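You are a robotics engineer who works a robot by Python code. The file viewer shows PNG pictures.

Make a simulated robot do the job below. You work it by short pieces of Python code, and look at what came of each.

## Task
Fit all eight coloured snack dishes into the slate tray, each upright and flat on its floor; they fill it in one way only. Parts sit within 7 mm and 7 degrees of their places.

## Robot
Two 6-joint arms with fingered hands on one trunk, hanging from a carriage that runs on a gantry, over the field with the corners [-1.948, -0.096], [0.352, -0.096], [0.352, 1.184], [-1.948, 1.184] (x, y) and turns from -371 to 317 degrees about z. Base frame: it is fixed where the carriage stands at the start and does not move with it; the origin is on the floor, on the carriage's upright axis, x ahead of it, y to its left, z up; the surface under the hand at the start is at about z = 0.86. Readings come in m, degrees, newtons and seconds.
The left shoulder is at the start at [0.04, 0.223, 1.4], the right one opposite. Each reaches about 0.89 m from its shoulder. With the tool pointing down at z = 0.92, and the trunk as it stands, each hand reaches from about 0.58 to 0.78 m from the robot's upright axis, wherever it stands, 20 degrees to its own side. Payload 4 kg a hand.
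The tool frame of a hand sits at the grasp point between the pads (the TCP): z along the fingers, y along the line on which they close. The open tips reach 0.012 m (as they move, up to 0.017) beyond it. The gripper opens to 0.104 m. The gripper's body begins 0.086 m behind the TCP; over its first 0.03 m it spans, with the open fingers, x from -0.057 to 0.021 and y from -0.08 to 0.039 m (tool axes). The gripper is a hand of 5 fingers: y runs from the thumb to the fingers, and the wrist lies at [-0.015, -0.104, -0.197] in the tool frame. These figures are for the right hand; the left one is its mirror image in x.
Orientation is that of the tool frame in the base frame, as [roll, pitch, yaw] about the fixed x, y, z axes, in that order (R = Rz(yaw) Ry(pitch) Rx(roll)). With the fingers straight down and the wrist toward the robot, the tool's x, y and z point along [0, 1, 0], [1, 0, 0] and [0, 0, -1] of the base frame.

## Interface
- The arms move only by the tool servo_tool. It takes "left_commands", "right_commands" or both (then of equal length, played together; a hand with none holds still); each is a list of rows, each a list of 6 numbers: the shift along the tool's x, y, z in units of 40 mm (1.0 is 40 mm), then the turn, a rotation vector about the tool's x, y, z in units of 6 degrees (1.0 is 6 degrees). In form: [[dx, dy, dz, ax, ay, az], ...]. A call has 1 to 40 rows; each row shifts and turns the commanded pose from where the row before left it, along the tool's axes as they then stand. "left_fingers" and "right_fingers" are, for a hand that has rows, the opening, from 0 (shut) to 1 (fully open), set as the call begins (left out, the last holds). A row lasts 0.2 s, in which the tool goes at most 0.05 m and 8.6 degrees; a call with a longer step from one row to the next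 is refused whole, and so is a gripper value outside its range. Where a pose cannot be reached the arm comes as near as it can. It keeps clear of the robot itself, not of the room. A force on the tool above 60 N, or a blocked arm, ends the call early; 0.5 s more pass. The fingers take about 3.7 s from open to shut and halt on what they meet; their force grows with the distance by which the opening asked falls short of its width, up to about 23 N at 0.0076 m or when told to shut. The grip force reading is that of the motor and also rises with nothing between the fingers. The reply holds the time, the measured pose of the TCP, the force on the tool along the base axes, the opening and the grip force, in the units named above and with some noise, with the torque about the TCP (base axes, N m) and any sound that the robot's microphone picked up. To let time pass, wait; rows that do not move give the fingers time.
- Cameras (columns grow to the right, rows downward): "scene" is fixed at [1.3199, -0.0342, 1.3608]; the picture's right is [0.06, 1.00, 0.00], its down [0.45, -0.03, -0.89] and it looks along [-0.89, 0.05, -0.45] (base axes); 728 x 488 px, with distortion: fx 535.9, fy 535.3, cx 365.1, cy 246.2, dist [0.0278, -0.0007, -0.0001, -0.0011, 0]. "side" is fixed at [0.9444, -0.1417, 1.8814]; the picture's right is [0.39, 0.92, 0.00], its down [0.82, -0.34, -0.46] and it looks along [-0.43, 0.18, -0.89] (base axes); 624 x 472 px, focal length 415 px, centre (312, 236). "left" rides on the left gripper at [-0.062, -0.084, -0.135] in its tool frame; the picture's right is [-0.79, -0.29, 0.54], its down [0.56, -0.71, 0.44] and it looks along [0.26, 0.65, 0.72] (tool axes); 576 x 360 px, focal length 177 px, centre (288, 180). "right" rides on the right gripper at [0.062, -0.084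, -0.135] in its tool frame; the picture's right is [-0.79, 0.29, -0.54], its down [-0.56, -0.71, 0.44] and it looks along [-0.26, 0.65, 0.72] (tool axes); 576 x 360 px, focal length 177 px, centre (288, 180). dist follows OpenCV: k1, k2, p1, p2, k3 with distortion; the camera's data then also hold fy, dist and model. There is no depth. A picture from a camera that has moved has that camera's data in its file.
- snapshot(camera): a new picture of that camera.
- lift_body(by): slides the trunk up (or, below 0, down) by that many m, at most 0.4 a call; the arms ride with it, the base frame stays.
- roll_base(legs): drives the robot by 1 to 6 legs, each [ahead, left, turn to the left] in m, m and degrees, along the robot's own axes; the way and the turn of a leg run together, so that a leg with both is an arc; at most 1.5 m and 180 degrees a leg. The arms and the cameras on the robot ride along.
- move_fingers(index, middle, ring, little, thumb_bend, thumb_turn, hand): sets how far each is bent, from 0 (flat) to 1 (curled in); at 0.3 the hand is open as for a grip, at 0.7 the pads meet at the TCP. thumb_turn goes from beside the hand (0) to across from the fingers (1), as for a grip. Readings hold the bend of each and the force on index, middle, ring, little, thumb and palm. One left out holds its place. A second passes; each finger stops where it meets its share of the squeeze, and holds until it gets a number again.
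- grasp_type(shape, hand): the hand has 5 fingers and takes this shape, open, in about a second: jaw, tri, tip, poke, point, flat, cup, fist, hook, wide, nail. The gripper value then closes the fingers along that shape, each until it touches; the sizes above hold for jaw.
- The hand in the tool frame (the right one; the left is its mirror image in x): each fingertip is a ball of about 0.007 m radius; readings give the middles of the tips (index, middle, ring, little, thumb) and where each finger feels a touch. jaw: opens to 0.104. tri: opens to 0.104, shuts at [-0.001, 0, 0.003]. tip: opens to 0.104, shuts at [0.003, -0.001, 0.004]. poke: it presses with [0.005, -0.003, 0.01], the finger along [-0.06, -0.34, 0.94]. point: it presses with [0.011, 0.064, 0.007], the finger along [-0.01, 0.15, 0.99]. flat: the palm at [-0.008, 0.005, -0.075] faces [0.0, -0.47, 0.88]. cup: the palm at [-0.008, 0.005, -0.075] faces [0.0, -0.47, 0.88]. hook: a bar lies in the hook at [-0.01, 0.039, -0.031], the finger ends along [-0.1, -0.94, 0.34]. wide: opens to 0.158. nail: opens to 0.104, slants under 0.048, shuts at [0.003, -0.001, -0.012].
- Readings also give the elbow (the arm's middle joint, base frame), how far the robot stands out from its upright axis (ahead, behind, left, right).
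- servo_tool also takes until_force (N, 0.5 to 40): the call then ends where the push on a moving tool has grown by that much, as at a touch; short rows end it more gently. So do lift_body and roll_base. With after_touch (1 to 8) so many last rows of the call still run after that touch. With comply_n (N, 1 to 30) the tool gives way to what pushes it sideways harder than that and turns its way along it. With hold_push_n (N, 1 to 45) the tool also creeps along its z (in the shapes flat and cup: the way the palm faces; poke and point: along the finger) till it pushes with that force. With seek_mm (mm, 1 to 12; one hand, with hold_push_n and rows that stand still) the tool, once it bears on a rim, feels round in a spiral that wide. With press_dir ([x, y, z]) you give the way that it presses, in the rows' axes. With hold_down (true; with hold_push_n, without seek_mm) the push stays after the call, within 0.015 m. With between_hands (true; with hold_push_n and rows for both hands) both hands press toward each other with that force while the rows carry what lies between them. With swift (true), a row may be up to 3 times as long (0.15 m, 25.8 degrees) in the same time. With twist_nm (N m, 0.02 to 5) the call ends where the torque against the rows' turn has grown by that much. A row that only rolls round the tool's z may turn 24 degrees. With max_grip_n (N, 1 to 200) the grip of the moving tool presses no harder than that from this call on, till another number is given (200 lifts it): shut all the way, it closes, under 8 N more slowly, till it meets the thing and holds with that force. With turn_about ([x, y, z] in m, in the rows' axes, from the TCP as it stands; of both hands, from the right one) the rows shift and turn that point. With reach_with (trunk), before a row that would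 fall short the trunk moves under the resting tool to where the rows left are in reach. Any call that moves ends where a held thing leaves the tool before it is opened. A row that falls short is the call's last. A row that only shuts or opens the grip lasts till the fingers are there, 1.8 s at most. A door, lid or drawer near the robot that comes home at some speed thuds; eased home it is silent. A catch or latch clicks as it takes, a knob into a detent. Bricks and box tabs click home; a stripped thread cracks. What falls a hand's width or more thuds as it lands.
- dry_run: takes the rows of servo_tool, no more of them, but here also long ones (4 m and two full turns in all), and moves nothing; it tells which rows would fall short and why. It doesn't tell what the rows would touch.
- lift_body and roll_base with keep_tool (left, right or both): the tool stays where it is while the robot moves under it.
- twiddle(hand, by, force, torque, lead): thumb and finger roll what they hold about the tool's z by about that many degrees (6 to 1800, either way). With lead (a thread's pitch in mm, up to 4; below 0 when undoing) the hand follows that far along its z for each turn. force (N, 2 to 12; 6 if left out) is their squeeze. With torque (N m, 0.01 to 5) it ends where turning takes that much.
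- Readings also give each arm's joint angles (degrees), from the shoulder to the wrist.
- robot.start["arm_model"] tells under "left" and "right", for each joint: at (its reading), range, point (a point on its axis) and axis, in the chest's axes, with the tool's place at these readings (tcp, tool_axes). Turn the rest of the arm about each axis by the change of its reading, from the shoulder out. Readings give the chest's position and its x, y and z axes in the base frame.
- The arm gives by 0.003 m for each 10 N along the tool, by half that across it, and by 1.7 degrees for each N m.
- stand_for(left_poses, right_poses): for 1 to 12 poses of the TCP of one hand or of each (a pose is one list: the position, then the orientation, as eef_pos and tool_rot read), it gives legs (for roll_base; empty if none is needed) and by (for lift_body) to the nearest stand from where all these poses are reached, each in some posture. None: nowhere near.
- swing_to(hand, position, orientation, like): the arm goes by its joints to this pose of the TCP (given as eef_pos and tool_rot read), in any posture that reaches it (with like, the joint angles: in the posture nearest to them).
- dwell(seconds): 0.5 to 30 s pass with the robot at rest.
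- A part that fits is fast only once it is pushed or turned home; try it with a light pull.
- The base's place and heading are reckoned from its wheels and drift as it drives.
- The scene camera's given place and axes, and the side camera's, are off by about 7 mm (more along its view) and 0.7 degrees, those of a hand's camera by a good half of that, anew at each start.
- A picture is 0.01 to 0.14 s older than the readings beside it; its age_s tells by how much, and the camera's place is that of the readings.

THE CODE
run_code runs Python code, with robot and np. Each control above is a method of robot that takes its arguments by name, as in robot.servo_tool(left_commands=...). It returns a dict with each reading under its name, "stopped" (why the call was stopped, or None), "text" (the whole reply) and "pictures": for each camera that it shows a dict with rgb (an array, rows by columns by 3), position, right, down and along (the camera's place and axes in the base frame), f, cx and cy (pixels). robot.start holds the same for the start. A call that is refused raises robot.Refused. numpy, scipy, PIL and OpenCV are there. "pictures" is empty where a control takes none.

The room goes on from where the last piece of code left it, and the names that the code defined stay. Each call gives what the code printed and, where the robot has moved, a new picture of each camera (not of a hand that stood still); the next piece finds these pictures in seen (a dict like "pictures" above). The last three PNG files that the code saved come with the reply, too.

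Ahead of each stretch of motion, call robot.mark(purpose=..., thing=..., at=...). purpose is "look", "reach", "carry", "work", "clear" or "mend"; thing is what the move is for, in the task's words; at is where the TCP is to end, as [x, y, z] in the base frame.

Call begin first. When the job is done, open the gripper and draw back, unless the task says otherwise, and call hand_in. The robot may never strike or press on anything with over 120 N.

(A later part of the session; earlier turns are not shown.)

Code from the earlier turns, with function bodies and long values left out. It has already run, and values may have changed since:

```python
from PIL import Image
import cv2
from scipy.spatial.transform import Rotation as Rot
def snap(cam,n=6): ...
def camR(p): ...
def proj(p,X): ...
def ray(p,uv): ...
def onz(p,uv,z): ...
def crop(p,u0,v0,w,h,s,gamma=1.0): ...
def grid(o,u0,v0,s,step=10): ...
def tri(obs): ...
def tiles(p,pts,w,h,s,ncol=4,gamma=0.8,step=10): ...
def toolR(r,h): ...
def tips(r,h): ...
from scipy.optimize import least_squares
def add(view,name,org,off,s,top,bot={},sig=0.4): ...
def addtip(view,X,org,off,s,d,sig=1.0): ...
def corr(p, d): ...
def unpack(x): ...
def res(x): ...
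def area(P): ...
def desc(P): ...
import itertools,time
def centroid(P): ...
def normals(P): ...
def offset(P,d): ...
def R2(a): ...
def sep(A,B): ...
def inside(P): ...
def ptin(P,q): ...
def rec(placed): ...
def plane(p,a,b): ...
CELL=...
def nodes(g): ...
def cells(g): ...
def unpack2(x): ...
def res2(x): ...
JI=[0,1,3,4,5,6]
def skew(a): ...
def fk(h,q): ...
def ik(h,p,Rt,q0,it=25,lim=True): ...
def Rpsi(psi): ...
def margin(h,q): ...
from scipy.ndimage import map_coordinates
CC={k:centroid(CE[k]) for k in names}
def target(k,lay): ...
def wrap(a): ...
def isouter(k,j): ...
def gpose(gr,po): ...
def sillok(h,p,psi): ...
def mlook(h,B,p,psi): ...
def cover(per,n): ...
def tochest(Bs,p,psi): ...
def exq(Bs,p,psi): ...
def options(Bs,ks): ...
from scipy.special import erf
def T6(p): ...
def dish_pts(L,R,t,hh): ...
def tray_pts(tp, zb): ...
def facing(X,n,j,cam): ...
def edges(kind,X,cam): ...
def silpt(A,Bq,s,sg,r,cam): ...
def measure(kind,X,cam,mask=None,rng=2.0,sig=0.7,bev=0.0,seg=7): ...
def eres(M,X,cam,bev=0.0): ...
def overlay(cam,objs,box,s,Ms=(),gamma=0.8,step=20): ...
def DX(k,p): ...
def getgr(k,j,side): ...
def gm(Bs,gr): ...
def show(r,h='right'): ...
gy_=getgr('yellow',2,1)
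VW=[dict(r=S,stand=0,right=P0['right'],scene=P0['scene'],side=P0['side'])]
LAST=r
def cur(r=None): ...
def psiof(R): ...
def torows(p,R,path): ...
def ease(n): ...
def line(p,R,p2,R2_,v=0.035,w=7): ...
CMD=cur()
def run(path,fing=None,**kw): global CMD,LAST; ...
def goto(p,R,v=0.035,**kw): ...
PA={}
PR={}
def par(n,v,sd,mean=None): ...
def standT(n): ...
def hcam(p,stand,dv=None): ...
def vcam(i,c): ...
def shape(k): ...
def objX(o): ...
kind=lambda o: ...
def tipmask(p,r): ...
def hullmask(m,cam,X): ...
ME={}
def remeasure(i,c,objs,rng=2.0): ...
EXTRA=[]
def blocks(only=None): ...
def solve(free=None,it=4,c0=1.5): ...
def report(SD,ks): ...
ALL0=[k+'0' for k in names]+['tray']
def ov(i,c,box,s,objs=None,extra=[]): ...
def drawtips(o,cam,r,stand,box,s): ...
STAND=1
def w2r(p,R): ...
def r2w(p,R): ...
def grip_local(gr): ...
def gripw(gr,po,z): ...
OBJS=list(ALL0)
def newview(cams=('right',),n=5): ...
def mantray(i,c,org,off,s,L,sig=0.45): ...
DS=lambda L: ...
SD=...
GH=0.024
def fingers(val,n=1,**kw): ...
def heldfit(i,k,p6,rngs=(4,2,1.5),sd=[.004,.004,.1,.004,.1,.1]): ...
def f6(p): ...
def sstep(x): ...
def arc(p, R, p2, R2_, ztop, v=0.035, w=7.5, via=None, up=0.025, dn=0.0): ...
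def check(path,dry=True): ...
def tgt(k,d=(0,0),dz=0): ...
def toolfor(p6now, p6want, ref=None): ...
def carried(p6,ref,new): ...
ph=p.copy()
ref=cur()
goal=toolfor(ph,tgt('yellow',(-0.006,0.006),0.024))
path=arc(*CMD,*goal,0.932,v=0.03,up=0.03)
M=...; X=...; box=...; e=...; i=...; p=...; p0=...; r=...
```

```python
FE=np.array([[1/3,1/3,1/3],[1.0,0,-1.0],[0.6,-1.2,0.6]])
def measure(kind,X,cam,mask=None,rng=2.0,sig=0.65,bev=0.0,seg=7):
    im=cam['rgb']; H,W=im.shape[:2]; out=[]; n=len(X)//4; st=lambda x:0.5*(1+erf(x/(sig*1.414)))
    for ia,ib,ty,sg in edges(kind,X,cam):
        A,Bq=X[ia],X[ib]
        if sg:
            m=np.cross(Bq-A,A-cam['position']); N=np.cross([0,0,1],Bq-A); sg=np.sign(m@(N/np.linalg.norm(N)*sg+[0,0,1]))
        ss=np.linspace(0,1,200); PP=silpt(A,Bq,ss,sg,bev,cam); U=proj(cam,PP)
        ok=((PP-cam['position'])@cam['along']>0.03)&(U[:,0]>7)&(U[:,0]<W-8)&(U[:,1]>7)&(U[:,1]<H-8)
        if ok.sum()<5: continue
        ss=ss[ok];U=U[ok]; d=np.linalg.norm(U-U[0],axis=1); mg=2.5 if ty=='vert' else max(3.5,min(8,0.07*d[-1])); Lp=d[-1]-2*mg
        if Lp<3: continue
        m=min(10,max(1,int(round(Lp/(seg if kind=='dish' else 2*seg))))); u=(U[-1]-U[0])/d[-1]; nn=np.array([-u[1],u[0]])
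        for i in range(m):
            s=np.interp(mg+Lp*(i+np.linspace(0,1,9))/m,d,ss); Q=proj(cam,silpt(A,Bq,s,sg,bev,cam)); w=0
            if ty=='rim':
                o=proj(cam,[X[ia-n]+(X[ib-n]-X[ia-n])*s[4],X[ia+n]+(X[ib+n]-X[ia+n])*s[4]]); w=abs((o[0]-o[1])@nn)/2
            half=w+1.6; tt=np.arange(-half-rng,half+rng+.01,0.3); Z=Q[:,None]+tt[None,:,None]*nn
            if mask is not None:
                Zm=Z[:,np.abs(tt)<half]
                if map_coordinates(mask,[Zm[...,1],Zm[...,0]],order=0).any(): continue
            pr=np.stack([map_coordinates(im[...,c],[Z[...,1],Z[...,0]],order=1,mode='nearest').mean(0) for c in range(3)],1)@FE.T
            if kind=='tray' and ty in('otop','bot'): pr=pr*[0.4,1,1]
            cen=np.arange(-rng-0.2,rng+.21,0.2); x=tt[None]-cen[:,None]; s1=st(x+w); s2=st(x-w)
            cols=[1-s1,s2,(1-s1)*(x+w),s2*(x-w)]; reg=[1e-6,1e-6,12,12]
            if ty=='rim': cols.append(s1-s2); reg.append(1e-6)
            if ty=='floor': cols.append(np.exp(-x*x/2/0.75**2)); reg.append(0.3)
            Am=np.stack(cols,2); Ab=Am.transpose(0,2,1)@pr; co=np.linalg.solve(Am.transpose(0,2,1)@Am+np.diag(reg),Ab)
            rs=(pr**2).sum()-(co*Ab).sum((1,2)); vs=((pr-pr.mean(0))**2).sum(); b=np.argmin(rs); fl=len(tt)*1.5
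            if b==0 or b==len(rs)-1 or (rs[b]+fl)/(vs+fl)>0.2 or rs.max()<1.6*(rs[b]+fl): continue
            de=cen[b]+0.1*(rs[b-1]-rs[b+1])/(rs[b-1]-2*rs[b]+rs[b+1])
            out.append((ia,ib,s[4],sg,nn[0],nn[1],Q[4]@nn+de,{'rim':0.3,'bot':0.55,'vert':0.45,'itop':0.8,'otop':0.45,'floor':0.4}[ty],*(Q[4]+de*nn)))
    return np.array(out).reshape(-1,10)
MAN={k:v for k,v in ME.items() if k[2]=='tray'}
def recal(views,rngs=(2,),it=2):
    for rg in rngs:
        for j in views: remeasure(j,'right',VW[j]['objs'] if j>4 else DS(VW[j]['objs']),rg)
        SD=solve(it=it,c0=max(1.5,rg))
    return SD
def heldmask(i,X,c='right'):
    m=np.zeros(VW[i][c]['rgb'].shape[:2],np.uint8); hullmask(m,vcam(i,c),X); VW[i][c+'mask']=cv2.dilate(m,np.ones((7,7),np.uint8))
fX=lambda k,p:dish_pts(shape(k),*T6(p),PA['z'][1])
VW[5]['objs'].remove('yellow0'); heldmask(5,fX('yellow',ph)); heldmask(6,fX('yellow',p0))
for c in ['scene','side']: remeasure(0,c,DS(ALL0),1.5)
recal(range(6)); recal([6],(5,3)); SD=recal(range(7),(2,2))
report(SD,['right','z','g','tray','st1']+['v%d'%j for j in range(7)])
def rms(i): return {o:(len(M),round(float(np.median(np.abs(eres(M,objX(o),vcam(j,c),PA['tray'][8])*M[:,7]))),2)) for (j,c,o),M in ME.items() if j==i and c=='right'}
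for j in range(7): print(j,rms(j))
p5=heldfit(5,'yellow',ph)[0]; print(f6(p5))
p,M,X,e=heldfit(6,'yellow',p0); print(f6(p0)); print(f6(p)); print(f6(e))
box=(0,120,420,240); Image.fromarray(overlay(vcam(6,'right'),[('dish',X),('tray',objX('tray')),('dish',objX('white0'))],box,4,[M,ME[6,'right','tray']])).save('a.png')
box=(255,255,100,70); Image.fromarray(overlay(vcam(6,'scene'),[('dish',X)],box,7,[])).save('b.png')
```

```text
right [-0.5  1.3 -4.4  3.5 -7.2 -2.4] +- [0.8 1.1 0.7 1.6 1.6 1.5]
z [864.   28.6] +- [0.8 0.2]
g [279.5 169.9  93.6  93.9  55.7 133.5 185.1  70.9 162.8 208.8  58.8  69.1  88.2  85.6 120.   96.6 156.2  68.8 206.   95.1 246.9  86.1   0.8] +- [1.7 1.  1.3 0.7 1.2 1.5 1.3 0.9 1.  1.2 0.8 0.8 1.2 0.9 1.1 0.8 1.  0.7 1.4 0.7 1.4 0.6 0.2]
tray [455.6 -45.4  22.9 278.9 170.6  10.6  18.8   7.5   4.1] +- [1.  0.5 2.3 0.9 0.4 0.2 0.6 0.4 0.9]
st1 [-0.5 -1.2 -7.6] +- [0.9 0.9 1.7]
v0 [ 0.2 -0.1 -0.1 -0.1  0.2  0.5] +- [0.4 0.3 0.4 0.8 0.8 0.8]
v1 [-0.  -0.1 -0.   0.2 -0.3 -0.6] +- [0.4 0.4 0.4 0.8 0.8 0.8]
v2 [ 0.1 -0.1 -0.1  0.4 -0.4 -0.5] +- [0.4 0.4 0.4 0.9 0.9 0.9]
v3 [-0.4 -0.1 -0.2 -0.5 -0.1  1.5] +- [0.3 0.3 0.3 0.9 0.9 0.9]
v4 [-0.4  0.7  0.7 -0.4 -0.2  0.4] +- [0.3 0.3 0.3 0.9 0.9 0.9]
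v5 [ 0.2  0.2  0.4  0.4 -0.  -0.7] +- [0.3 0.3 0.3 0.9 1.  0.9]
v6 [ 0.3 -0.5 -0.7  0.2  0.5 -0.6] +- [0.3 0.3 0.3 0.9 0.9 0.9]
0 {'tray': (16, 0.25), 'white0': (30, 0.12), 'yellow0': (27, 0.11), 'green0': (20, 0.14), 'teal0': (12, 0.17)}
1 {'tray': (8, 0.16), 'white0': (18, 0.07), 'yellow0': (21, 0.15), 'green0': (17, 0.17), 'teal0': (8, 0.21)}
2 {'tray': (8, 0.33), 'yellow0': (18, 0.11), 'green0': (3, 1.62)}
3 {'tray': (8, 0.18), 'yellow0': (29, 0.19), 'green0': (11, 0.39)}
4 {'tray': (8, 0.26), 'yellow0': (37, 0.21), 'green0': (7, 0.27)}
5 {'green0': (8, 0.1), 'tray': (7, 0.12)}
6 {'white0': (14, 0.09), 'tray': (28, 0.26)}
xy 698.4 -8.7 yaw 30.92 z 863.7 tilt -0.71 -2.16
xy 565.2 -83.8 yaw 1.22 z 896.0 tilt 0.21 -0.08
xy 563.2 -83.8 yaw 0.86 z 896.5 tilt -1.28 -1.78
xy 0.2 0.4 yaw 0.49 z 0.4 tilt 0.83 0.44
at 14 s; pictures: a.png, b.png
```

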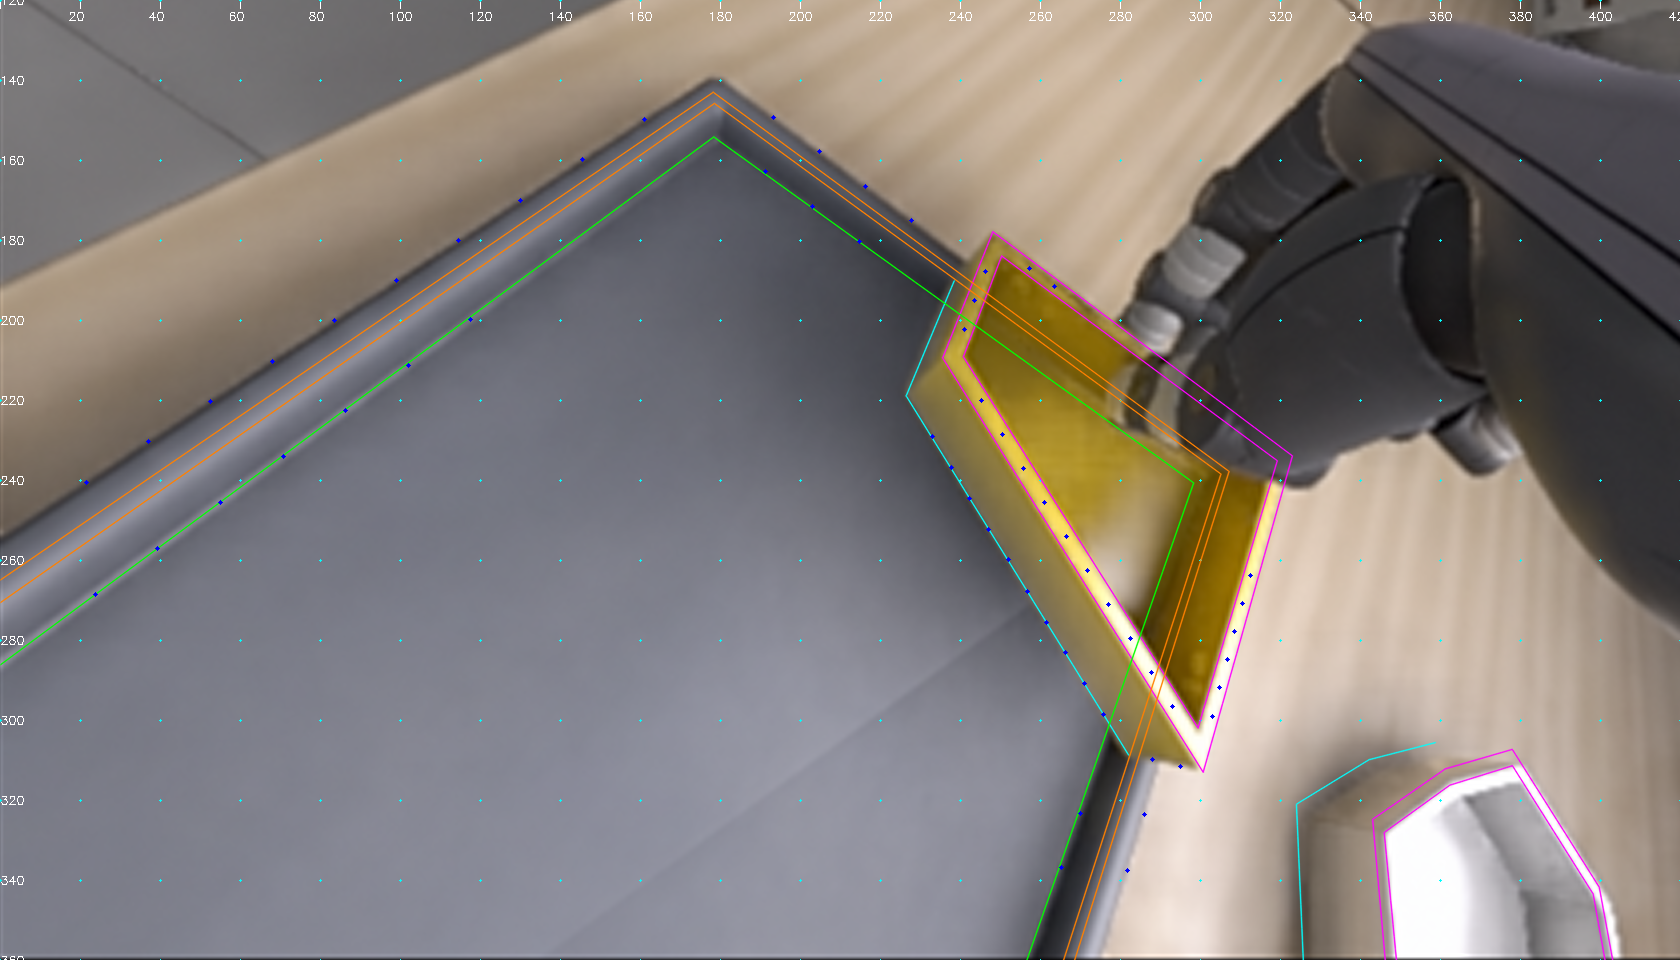

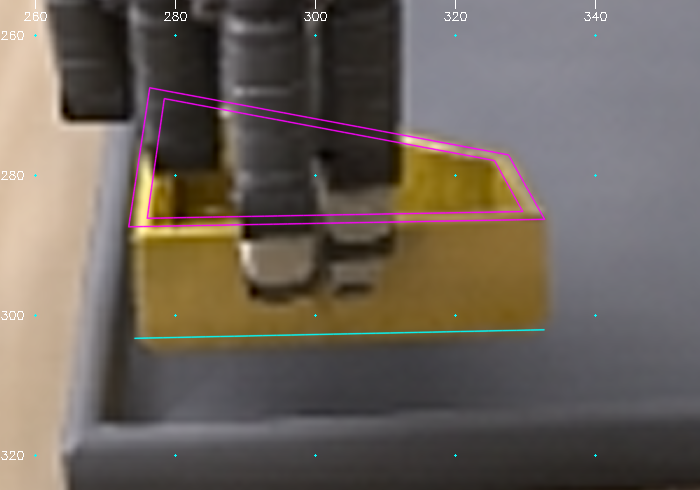

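```python
def addpt(i,c,o,idx,uv,sig=0.5,lev=1):
    n=len(CELL[o[:-1]]); dep=[c,'z','g',o]+(['st%d'%VW[i]['stand'],'v%d'%i] if c=='right' else [])
    EXTRA.append((dep,lambda:(proj(vcam(i,c),objX(o)[lev*n+idx])[0]-uv)/sig,False))
for idx,q in [(2,(1030,993)),(3,(1117,925)),(4,(1201,906))]: addpt(6,'right','white0',idx,np.array(q)/5+[140,130],0.6)
for idx,q in [(2,(1005,808)),(3,(1275,948))]: addpt(3,'right','green0',idx,np.array(q)/5+[80,160],0.8)
addpt(4,'right','green0',2,np.array([1308,862])/4+[0,110],0.8)
VS=[.0007]*3+[.002]*3
for j in range(7): PR['v%d'%j][1][:]=VS
for key in [(6,'right','white0')]+[(j,'right','green0') for j in (2,3,4,5)]: ME.pop(key,None)
SD=solve(it=6); report(SD,['right','z','st1']); print([e[1]().round(1) for e in EXTRA])
SD=recal(range(7),(2,1.5,1.5),3)
report(SD,['scene','side','right','z','g','tray','st1']+['v%d'%j for j in range(7)]); print([e[1]().round(1) for e in EXTRA])
for j in range(7): print(j,rms(j))
T=[]
for j,o in [(2,'green0'),(3,'green0'),(4,'green0'),(5,'green0'),(6,'white0'),(4,'yellow0')]:
    u=proj(vcam(j,'right'),objX(o)); u0,v0=int(u[:,0].min()-8),min(270,int(u[:,1].min()-8)); T.append(ov(j,'right',(u0,v0,100,90),5,[o]))
Image.fromarray(np.vstack([np.hstack(T[:3]),np.hstack(T[3:])])).save('a.png')
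```

```text
right [-0.8  1.6 -3.6  4.1 -7.7 -2.2] +- [1.  1.3 0.9 2.  2.  1.8]
z [863.7  28.9] +- [0.9 0.3]
st1 [ 0.3 -2.1 -2. ] +- [1.1 1.2 2.5]
[array([ 0.2, -0.1]), array([-0. , -0.1]), array([ 0.3, -0.5]), array([-1. , -0.8]), array([1. , 0.9]), array([-1. , -0.5])]
scene [ 6.   3.5  6.7  6.7  7.4 -0.8] +- [2.1 0.8 0.8 0.9 2.  0.9]
side [-4.7 -2.4  1.   2.  -5.  -3.2] +- [3.1 2.7 1.2 2.7 2.8 1.8]
right [-0.5  2.1 -3.6  4.7 -8.2 -1.8] +- [1.  1.3 0.9 2.  2.  1.8]
z [864.2  28.2] +- [0.9 0.2]
g [279.7 170.1  93.7  94.   55.7 133.2 185.   69.5 162.3 209.   60.5  69.4  88.4  86.1 120.1  96.3 156.1  69.  206.4  94.9 246.8  86.    0.9] +- [1.7 1.  1.3 0.7 1.1 1.5 1.4 0.8 1.  1.2 0.7 0.7 0.9 0.7 1.  0.7 1.  0.7 1.4 0.7 1.4 0.6 0.2]
tray [455.8 -45.4  23.4 279.2 169.9  10.7  18.4   6.8   4.3] +- [1.2 0.5 2.4 1.  0.5 0.2 0.7 0.5 0.9]
st1 [ 0.2 -1.9 -0.8] +- [1.1 1.2 2.3]
v0 [ 0.3 -0.1 -0.2  0.2  0.4  0.6] +- [0.6 0.6 0.6 1.5 1.5 1.4]
v1 [ 0.2  0.   0.   0.6  0.  -0.9] +- [0.6 0.6 0.6 1.5 1.5 1.4]
v2 [ 0.3  0.1 -0.3 -0.2 -0.9 -1.3] +- [0.6 0.6 0.6 1.5 1.5 1.4]
v3 [-0.5 -0.1 -0.2 -0.  -0.6  0.1] +- [0.5 0.5 0.5 1.6 1.6 1.5]
v4 [-0.3  0.8  0.6 -1.2  0.2  1.3] +- [0.5 0.4 0.4 1.7 1.7 1.5]
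v5 [ 0.2  0.2 -0.1 -0.2  0.3 -0.3] +- [0.5 0.4 0.5 1.8 1.9 1.8]
v6 [-0.3 -0.8  0.   1.5 -0.7  0.3] +- [0.5 0.5 0.5 1.7 1.7 1.6]
[array([ 0.3, -0.4]), array([-0.,  0.]), array([ 0.2, -0.3]), array([-0.9, -0.4]), array([1.2, 2. ]), array([-0.9, -0.3])]
0 {'tray': (16, 0.32), 'white0': (30, 0.09), 'yellow0': (27, 0.12), 'green0': (19, 0.15), 'teal0': (12, 0.14)}
1 {'tray': (8, 0.17), 'white0': (17, 0.06), 'yellow0': (21, 0.19), 'green0': (17, 0.12), 'teal0': (8, 0.15)}
2 {'tray': (8, 0.27), 'yellow0': (18, 0.09), 'green0': (5, 0.1)}
3 {'tray': (8, 0.13), 'yellow0': (29, 0.05), 'green0': (9, 0.33)}
4 {'tray': (8, 0.32), 'yellow0': (37, 0.15), 'green0': (7, 0.12)}
5 {'green0': (8, 0.06), 'tray': (6, 0.02)}
6 {'white0': (13, 0.06), 'tray': (30, 0.12)}
at 14 s; pictures: a.png
```

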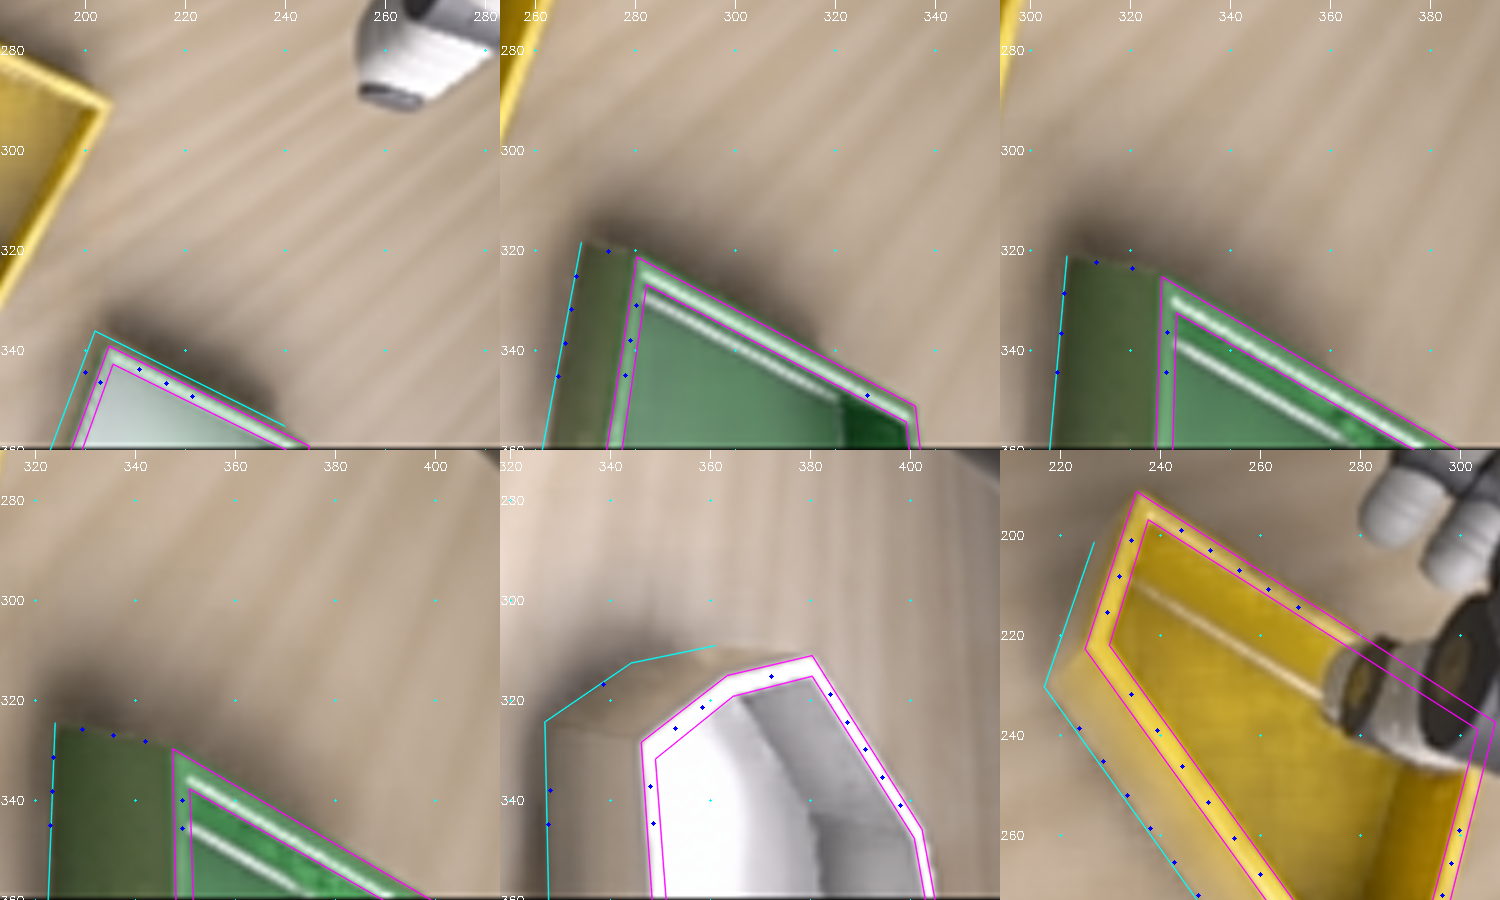

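```python
def box8(lo,hi): return np.array(list(itertools.product(*zip(lo,hi))),float)
def armmask(i,c):
    cam=vcam(i,c); r=VW[i]['r']; Rs,ts=standT(VW[i]['stand']); p,R=cur(r); m=np.zeros(cam['rgb'].shape[:2],np.uint8); W=lambda X:(np.atleast_2d(X)@R.T+p)@Rs.T+ts
    def cap(a,b,rad):
        for s in np.linspace(0,1,14):
            x=a+(b-a)*s; z=(x-cam['position'])@cam['along']
            if z>0.05: cv2.circle(m,tuple(proj(cam,x)[0].round().astype(int).tolist()),int(np.ceil(cam['f']*rad/z)),1,-1)
    ft=np.array(r['right_fingertips'])
    for j in [0,1]:
        K=W([ft[j],ft[j]+[0,.02,-.006],ft[j]+[0,.034,-.026],[ft[j][0]*1.5,.02,-.075]])
        for a,b in zip(K[:-1],K[1:]): cap(a,b,0.009)
    for x,z in [(-.031,-.032),(-.05,-.042)]:
        K=W([[x,.015,-.08],[x,.0,z],[x,-.02,z-.015]])
        for a,b in zip(K[:-1],K[1:]): cap(a,b,0.011)
    K=W([ft[4],[0,-.03,-.025],[0,-.04,-.06],[0,-.03,-.1]]); cap(K[0],K[1],0.009); cap(K[1],K[2],0.014); cap(K[2],K[3],0.022)
    for x in [0.005,-0.02,-0.04]: cap(*W([[x,.005,-.09],[x,-.05,-.14]]),0.025)
    cap(*W([[-.015,-.05,-.14],[-.015,-.13,-.23]]),0.048); cap(*W([[0,-.08,-.16],[.065,-.09,-.145]]),0.02)
    PT=(fk('right',np.radians(np.array(r['right_joint angles'])[JI]))[2][0]@np.array(r['chest axes'])+r['chest position'])@Rs.T+ts
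    cap(PT[1],PT[2],0.06); cap(PT[2],PT[3],0.06); cap(PT[3],PT[4],0.09)
    return m
def heldfit(i,k,p6,rngs=(3,2,1.5),sd=[.003,.003,.06,.002,.03,.03],cams=('right','scene','side'),rimonly=False):
    cs=[c for c in cams if c in VW[i]]; cam={c:vcam(i,c) for c in cs}; ms={c:tipmask(VW[i][c],VW[i]['r']) if c=='right' else armmask(i,c) for c in cs}; p0=np.array(p6,float); p=p0.copy()
    for rg in rngs:
        M={c:measure('dish',fX(k,p),cam[c],ms[c],rg if c=='right' else min(rg,2)) for c in cs}
        if rimonly: M={c:M[c][M[c][:,7]==0.3] for c in cs}
        s=least_squares(lambda p:np.concatenate([eres(M[c],fX(k,p),cam[c]) for c in cs]+[(p-p0)/sd]),p,loss='cauchy',f_scale=rg,x_scale=sd); p=s.x
    print('fit',f6(p),'| sd',f6(np.sqrt(np.diag(np.linalg.inv(s.jac.T@s.jac)))),{c:(len(M[c]),round(float(np.median(np.abs(eres(M[c],fX(k,p),cam[c])*M[c][:,7]))),2)) for c in cs if len(M[c])})
    return p,M
def intray(k,p):
    t=tgt(k); d=R2(-t[2])@(p[:2]-t[:2]); return 'rel. place: dx %.1f dy %.1f yaw %.2f'%(*d*1e3,wrap(np.degrees(p[2]-t[2])))+(' dz %.1f'%((p[3]-t[3])*1e3) if len(p)>3 else '')
p,M=heldfit(6,'yellow',p0,cams=('right',)); p,M=heldfit(6,'yellow',p0,cams=('scene','side')); p,M=heldfit(6,'yellow',p0); print(intray('yellow',p))
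```

```text
fit xy 564.5 -82.8 yaw 1.30 z 895.5 tilt -0.95 -1.62 | sd xy 0.2 0.4 yaw 0.48 z 0.4 tilt 0.80 0.44 {'right': (33, 0.11)}
fit xy 565.3 -82.9 yaw 2.30 z 896.2 tilt 0.58 -1.53 | sd xy 2.1 1.2 yaw 2.32 z 1.3 tilt 1.23 1.19 {'scene': (10, 0.1)}
fit xy 564.4 -82.5 yaw 1.74 z 895.8 tilt -0.13 -2.00 | sd xy 0.2 0.2 yaw 0.27 z 0.3 tilt 0.38 0.33 {'right': (33, 0.16), 'scene': (10, 0.26), 'side': (1, 0.02)}
rel. place: dx -5.5 dy 6.2 yaw 0.40 dz 24.8
at 14 s; pictures: none, as the robot has not moved
```

```python
def movedish(pnow,pwant,v=0.012,**kw):
    global CMD
    CMD=cur(); ref=cur(); r=goto(*toolfor(pnow,pwant),v=v,**kw); return carried(pnow,ref,cur())
def newview(cams=('right','scene','side'),n=5):
    v=dict(r=LAST,stand=STAND,objs=list(OBJS))
    for c in cams: v[c]=snap(c,n if c=='right' else 2)
    VW.append(v); i=len(VW)-1; par('v%d'%i,np.zeros(6),VS); return i
def locate(i,rngs=(3,2)):
    for rg in rngs: remeasure(i,'right',VW[i]['objs'],rg); SD=solve(['v%d'%i],it=3,c0=rg)
    print('view',i,(PA['v%d'%i]*1e3).round(1),rms(i))
def lookheld(k,p0,box=(100,110,340,250),s=4,img=True,**kw):
    i=newview(); heldmask(i,fX(k,p0)); locate(i); print('pred',f6(p0))
    p,M=heldfit(i,k,p0,**kw); print(intray(k,p)); VW[i]['held']=(k,p)
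    if img: Image.fromarray(overlay(vcam(i,'right'),[('dish',fX(k,p))]+[(kind(o),objX(o)) for o in OBJS],box,s,[M['right']])).save('a.png')
    return p
p0=movedish(p,tgt('yellow',(-0.0015,0.0015),0.0025),until_force=4)
p=lookheld('yellow',p0)
```

```text
t 15.8 stopped stopped in row 4 (right hand): the force on the tool changed by as much as was asked; the commanded pose now lies on the row's line, as far along as the tool got pos [0.5928, -0.0833, 0.8987] rot [-178.1, -0.4, 95.5] F [0.7, -0.3, 0.1] T [-0.01, -0.03, 0.02] open 0.0006 grip 18.3 ff [9.3, 8.2, 0.0, 0.1, 17.3, 0.0] q [-31.5, 13.4, 0.0, 103.3, -15.0, -44.5, 49.2] chest [0.1399, 0.06, 1.4981] [0.1403, 0.0624, 36.4]
   err mm [0.6 0.2 2. ] deg [-0.04  0.12  0.01] 4 rows 
view 7 [-0.7  0.3 -0.3  0.2 -1.7  0.7] {'white0': (15, 0.07), 'tray': (30, 0.09)}
pred xy 569.1 -87.0 yaw 1.35 z 875.6 tilt -0.04 0.12
fit xy 568.1 -86.4 yaw 0.61 z 874.2 tilt -0.43 -1.01 | sd xy 0.2 0.2 yaw 0.29 z 0.3 tilt 0.42 0.34 {'right': (34, 0.14), 'scene': (4, 0.16), 'side': (1, 0.03)}
rel. place: dx -1.9 dy 2.2 yaw -0.73 dz 3.2
at 16 s; pictures: scene, right, side, a.png
```

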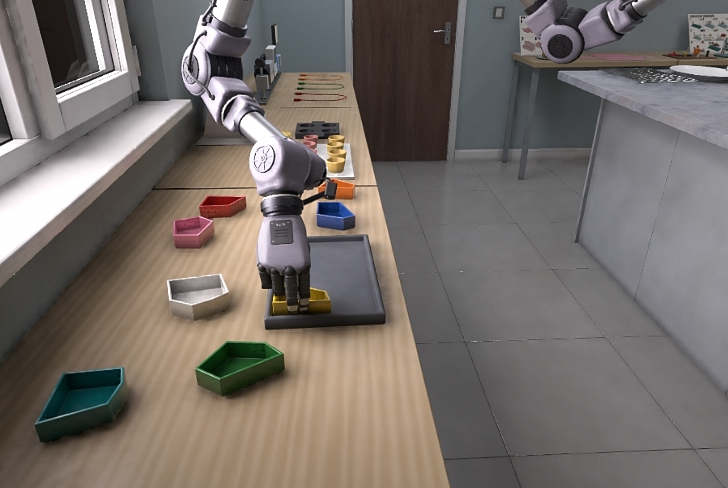

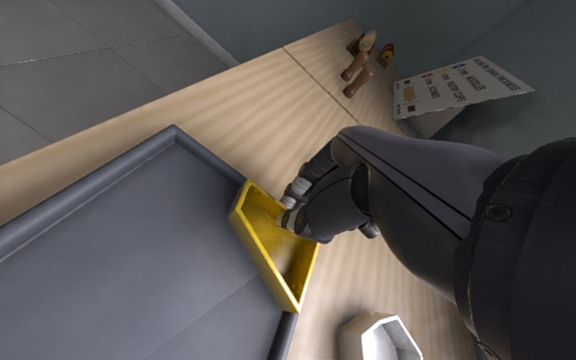

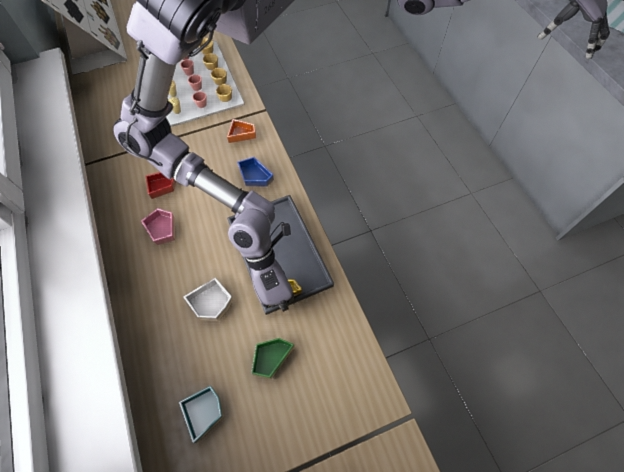

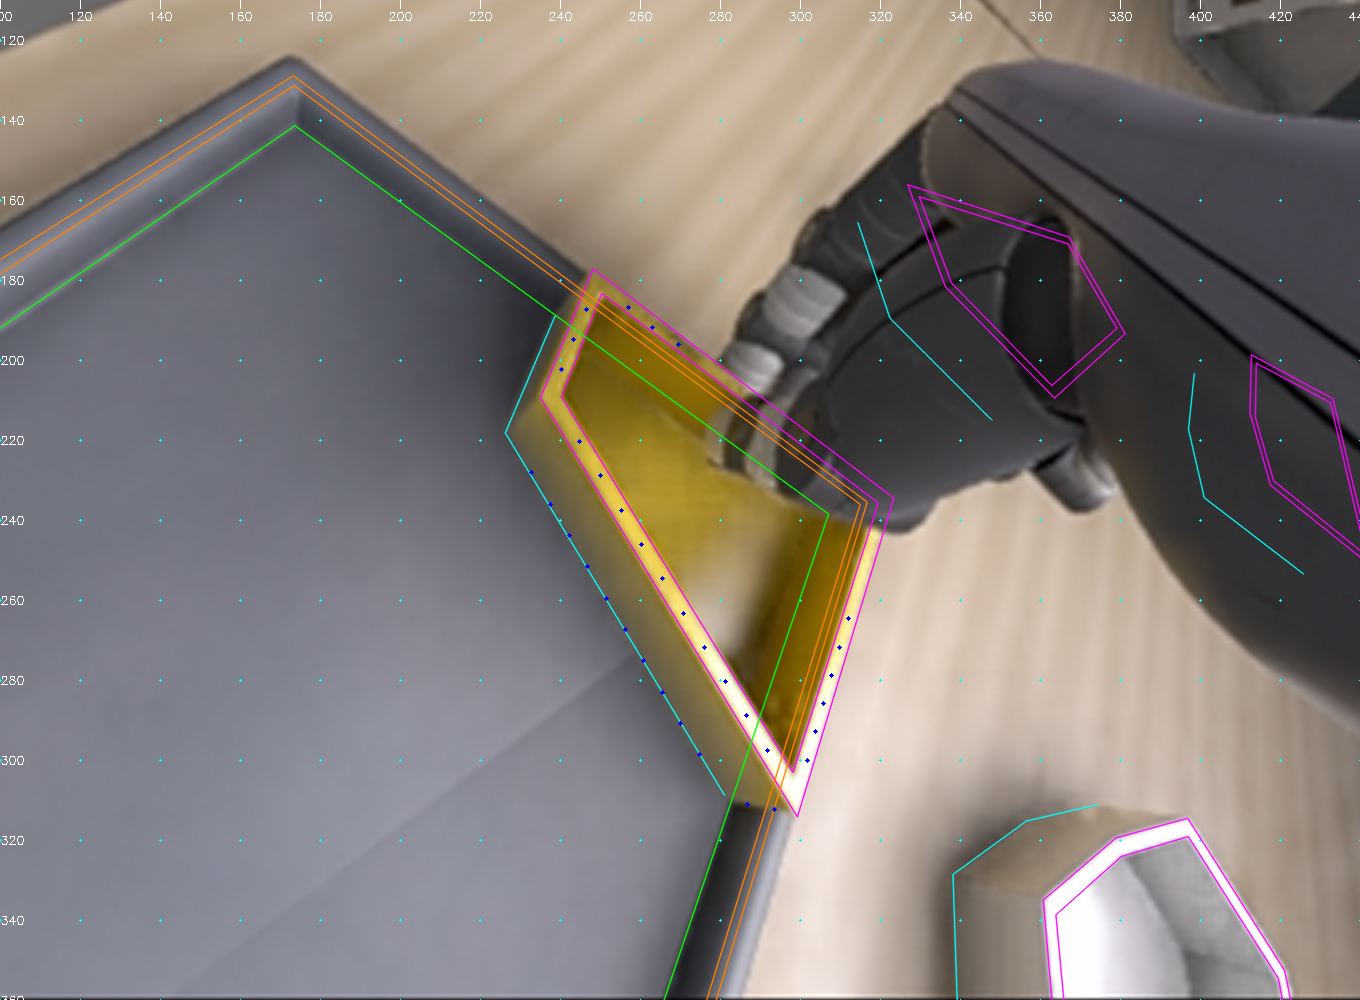

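```python
box=(255,270,90,65); o=overlay(vcam(7,'scene'),[('dish',fX('yellow',p))],box,9,[],0.6); o2=drawtips(crop(VW[7]['scene'],*box,9,0.6),vcam(7,'scene'),LAST,1,box,9)
Image.fromarray(np.hstack([o,o2])).save('a.png'); print(LAST['right_touch'],LAST['right_fingertips'])
```

```text
[[0.0055, 0.0021, 0.0027], [-0.0101, 0.001, 0.003], None, None, [-0.0006, -0.0023, 0.0021]] [[0.0061, 0.0062, 0.0021], [-0.0106, 0.0056, 0.0032], [-0.0265, -0.0058, -0.0666], [-0.0428, -0.007, -0.0696], [0.0001, -0.0072, 0.0018]]
at 16 s; pictures: a.png
```

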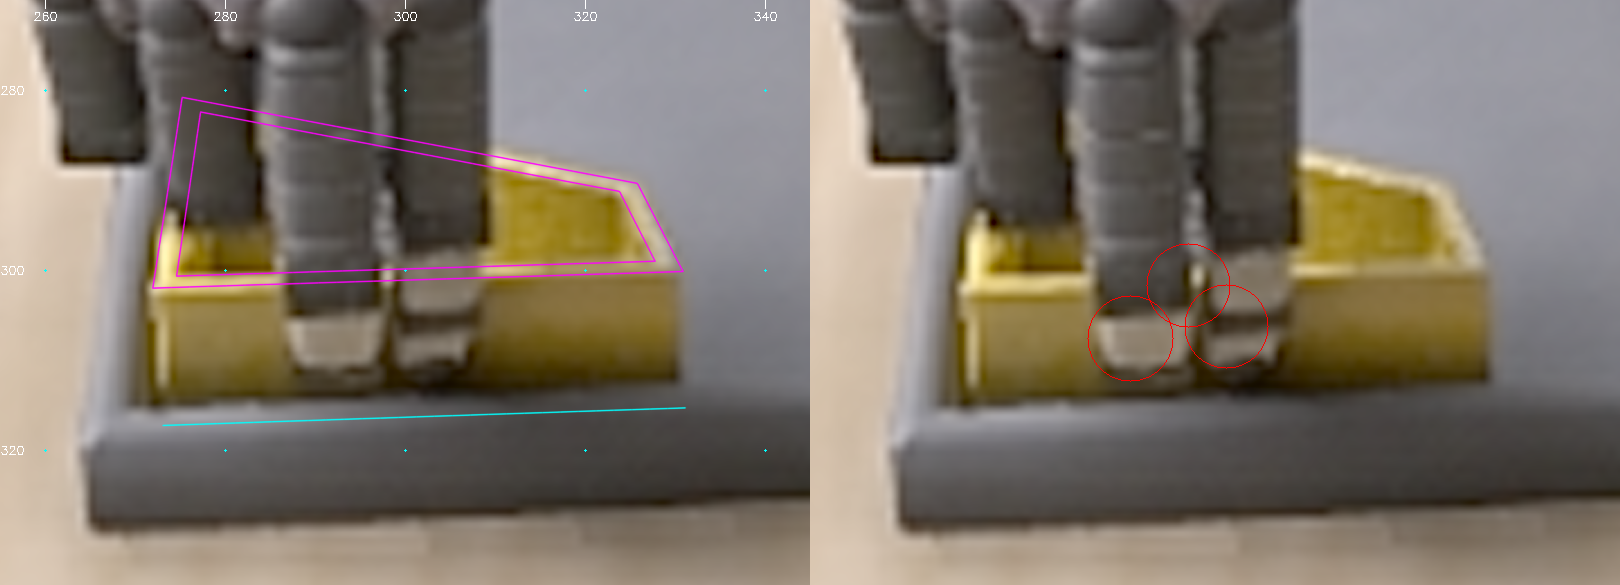

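```python
w=tgt('yellow',(0.0002,-0.0003),0.0025); w[4:]=p[4:]*0.5
p0=movedish(p,w,v=0.0015,until_force=3)
p=lookheld('yellow',p0,img=False); print(LAST['right_fingertips'])
```

```text
t 16.9 stopped None pos [0.5947, -0.0843, 0.8987] rot [-177.6, -0.6, 96.0] F [-1.0, 0.0, 1.5] T [-0.03, -0.05, -0.04] open 0.0009 grip 18.1 ff [9.6, 7.8, 0.0, 0.1, 17.8, 0.1] q [-31.4, 14.2, 0.0, 103.4, -13.5, -44.7, 48.4] chest [0.1398, 0.0601, 1.4982] [0.1403, 0.0624, 36.4]
   err mm [-0.5  1.2  0.9] deg [-0.06  0.01 -0.23] 4 rows 
view 8 [-0.1  0.   0.6  0.7 -0.7  0.1] {'white0': (15, 0.09), 'tray': (31, 0.06)}
pred xy 569.8 -87.6 yaw 1.11 z 874.4 tilt -0.27 -0.50
fit xy 568.9 -87.9 yaw 0.21 z 874.7 tilt -0.54 0.48 | sd xy 0.2 0.2 yaw 0.31 z 0.3 tilt 0.52 0.35 {'right': (34, 0.23), 'scene': (5, 0.23), 'side': (1, 0.13)}
rel. place: dx -1.1 dy 0.7 yaw -1.13 dz 3.7
[[0.0061, 0.0062, 0.0021], [-0.0106, 0.0056, 0.0032], [-0.0265, -0.0058, -0.0666], [-0.0428, -0.007, -0.0696], [0.0001, -0.0072, 0.0018]]
at 17 s; pictures: scene, side
```

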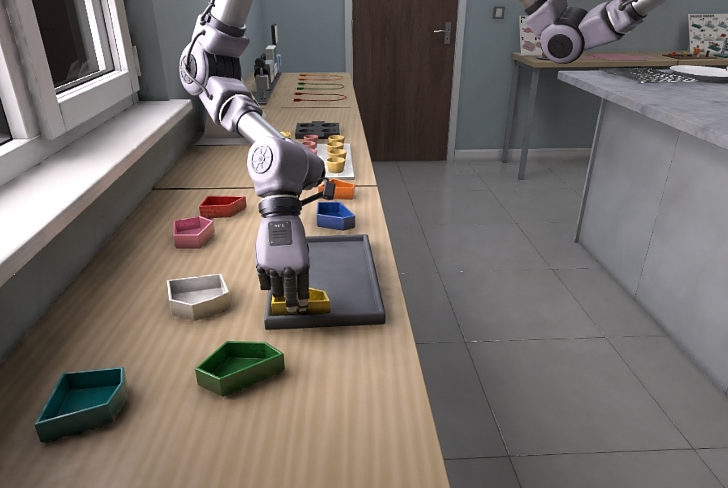

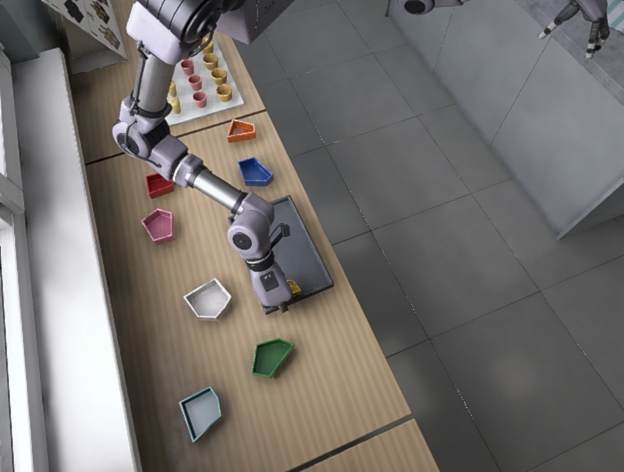

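```python
r=robot.dwell(seconds=0.6); LAST=r; show(r); print('\n'.join(l for l in r['text'].split('\n') if 'left' not in l))
```

```text
t 17.5 stopped None pos [0.5948, -0.0844, 0.8987] rot [-177.6, -0.6, 96.0] F [-0.7, 0.6, 2.9] T [-0.02, 0.0, -0.03] open 0.0009 grip 17.9 ff [9.5, 7.8, 0.0, 0.0, 17.8, 0.1] q [-31.4, 14.2, 0.0, 103.4, -13.5, -44.7, 48.5] chest [0.1399, 0.0601, 1.4981] [0.1403, 0.0624, 36.4]
time_s: 17.5
right_eef_pos: [0.5948, -0.0844, 0.8987]
right_tool_rot: [-177.6, -0.6, 96.0]
right_wrist_force: [-0.7, 0.6, 2.9]
right_mean force: [-0.58, 0.5, 2.15]
right_ft_torque: [-0.02, 0.0, -0.03]
right_opening: 0.0009
right_gripper_force: 17.9
right_shape: tri
right_bend: [0.7, 0.71, 1.0, 1.0, 0.69, 1.0]
right_finger forces: [9.5, 7.8, 0.0, 0.0, 17.8, 0.1]
right_fingertips: [[0.0061, 0.0062, 0.0021], [-0.0106, 0.0056, 0.0032], [-0.0265, -0.0058, -0.0666], [-0.0428, -0.007, -0.0696], [0.0001, -0.0072, 0.0018]]
right_touch: [[0.006, 0.002, 0.0028], [-0.0095, -0.0005, 0.0026], -, -, [0.0001, -0.0031, 0.0025]]
right_joint angles: [-31.4, 14.2, 0.0, 103.4, -13.5, -44.7, 48.5]
right_elbow: [0.2358, -0.2541, 1.198]
robot x, y, heading: [0.1403, 0.0624, 36.4]
stands out: [0.669, 0.174, 0.487, 0.455]
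chest position: [0.1399, 0.0601, 1.4981]
chest axes: [[0.8037, 0.595, 0.0001], [-0.595, 0.8037, 0.0001], [-0.0001, -0.0001, 1.0]]
at 17 s; pictures: scene, side
```

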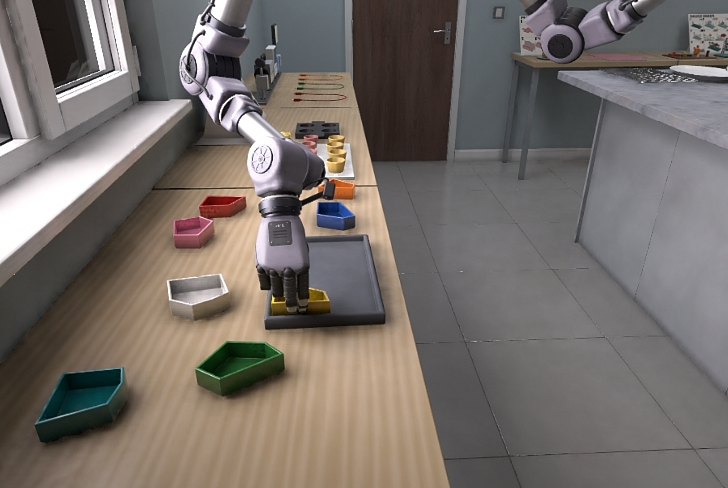

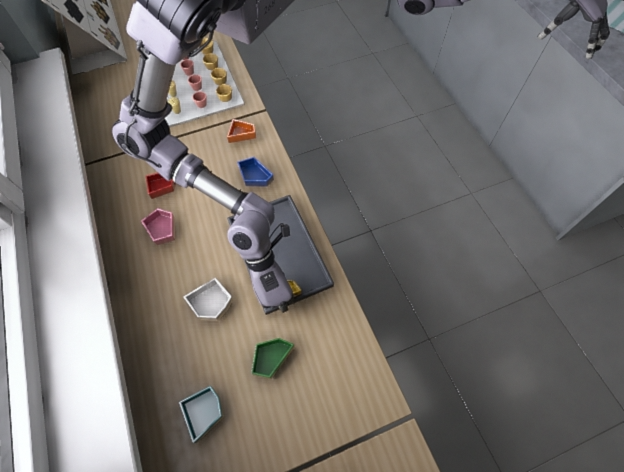

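```python
w=tgt('yellow',(0.0005,-0.0005),0.004); w[4:]=p[4:]
p0=movedish(p,w,v=0.0015,until_force=3)
p=lookheld('yellow',p0,img=False)
robot.mark(purpose='clear',thing='yellow snack dish',at=(cur()[0]+[0,0,0.035]).tolist())
r=fingers(0.14,1)
p=lookheld('yellow',p)
```

```text
t 18.3 stopped None pos [0.5967, -0.0865, 0.8977] rot [-177.6, -0.6, 97.2] F [-2.1, 0.6, 1.2] T [-0.04, -0.04, 0.0] open 0.0007 grip 17.8 ff [9.6, 7.0, 0.0, 0.0, 17.6, 0.0] q [-31.4, 14.9, 0.0, 103.3, -12.4, -44.2, 47.3] chest [0.1398, 0.06, 1.4981] [0.1403, 0.0624, 36.4]
   err mm [ 0.3 -1.4 -1.3] deg [-0.01 -0.01  0.07] 2 rows 
view 9 [-1.1 -0.   0.4  1.  -1.8  0.5] {'white0': (13, 0.05), 'tray': (31, 0.03)}
pred xy 570.9 -90.5 yaw 1.41 z 873.7 tilt -0.55 0.47
fit xy 570.5 -89.3 yaw 0.92 z 875.4 tilt -0.31 2.43 | sd xy 0.2 0.2 yaw 0.27 z 0.3 tilt 0.39 0.33 {'right': (34, 0.22), 'scene': (6, 0.14), 'side': (1, 0.22)}
rel. place: dx 0.4 dy -0.7 yaw -0.42 dz 4.3
t 19.8 stopped None pos [0.5952, -0.086, 0.8963] rot [-177.6, -0.6, 97.2] F [1.2, -0.3, 0.1] T [0.0, 0.02, 0.02] open 0.0154 grip 0.0 ff [0.0, 0.0, 0.0, 0.0, 0.0, 0.1] q [-31.4, 14.8, 0.0, 103.1, -12.5, -44.0, 47.3] chest [0.1399, 0.06, 1.4981] [0.1403, 0.0624, 36.4]
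   err mm [-1.2 -0.9 -2.7] deg [-0.01 -0.01  0.07] 1 rows 
view 10 [-0.7  0.3 -1.  -0.6 -1.3  1.1] {'white0': (12, 0.08), 'tray': (31, 0.08)}
pred xy 570.5 -89.3 yaw 0.92 z 875.4 tilt -0.31 2.43
fit xy 570.7 -89.1 yaw 0.33 z 874.4 tilt -0.55 -0.96 | sd xy 0.2 0.2 yaw 0.26 z 0.3 tilt 0.40 0.32 {'right': (34, 0.11), 'scene': (5, 0.08), 'side': (1, 0.32)}
rel. place: dx 0.6 dy -0.5 yaw -1.01 dz 3.3
at 20 s; pictures: scene, right, side, a.png
```

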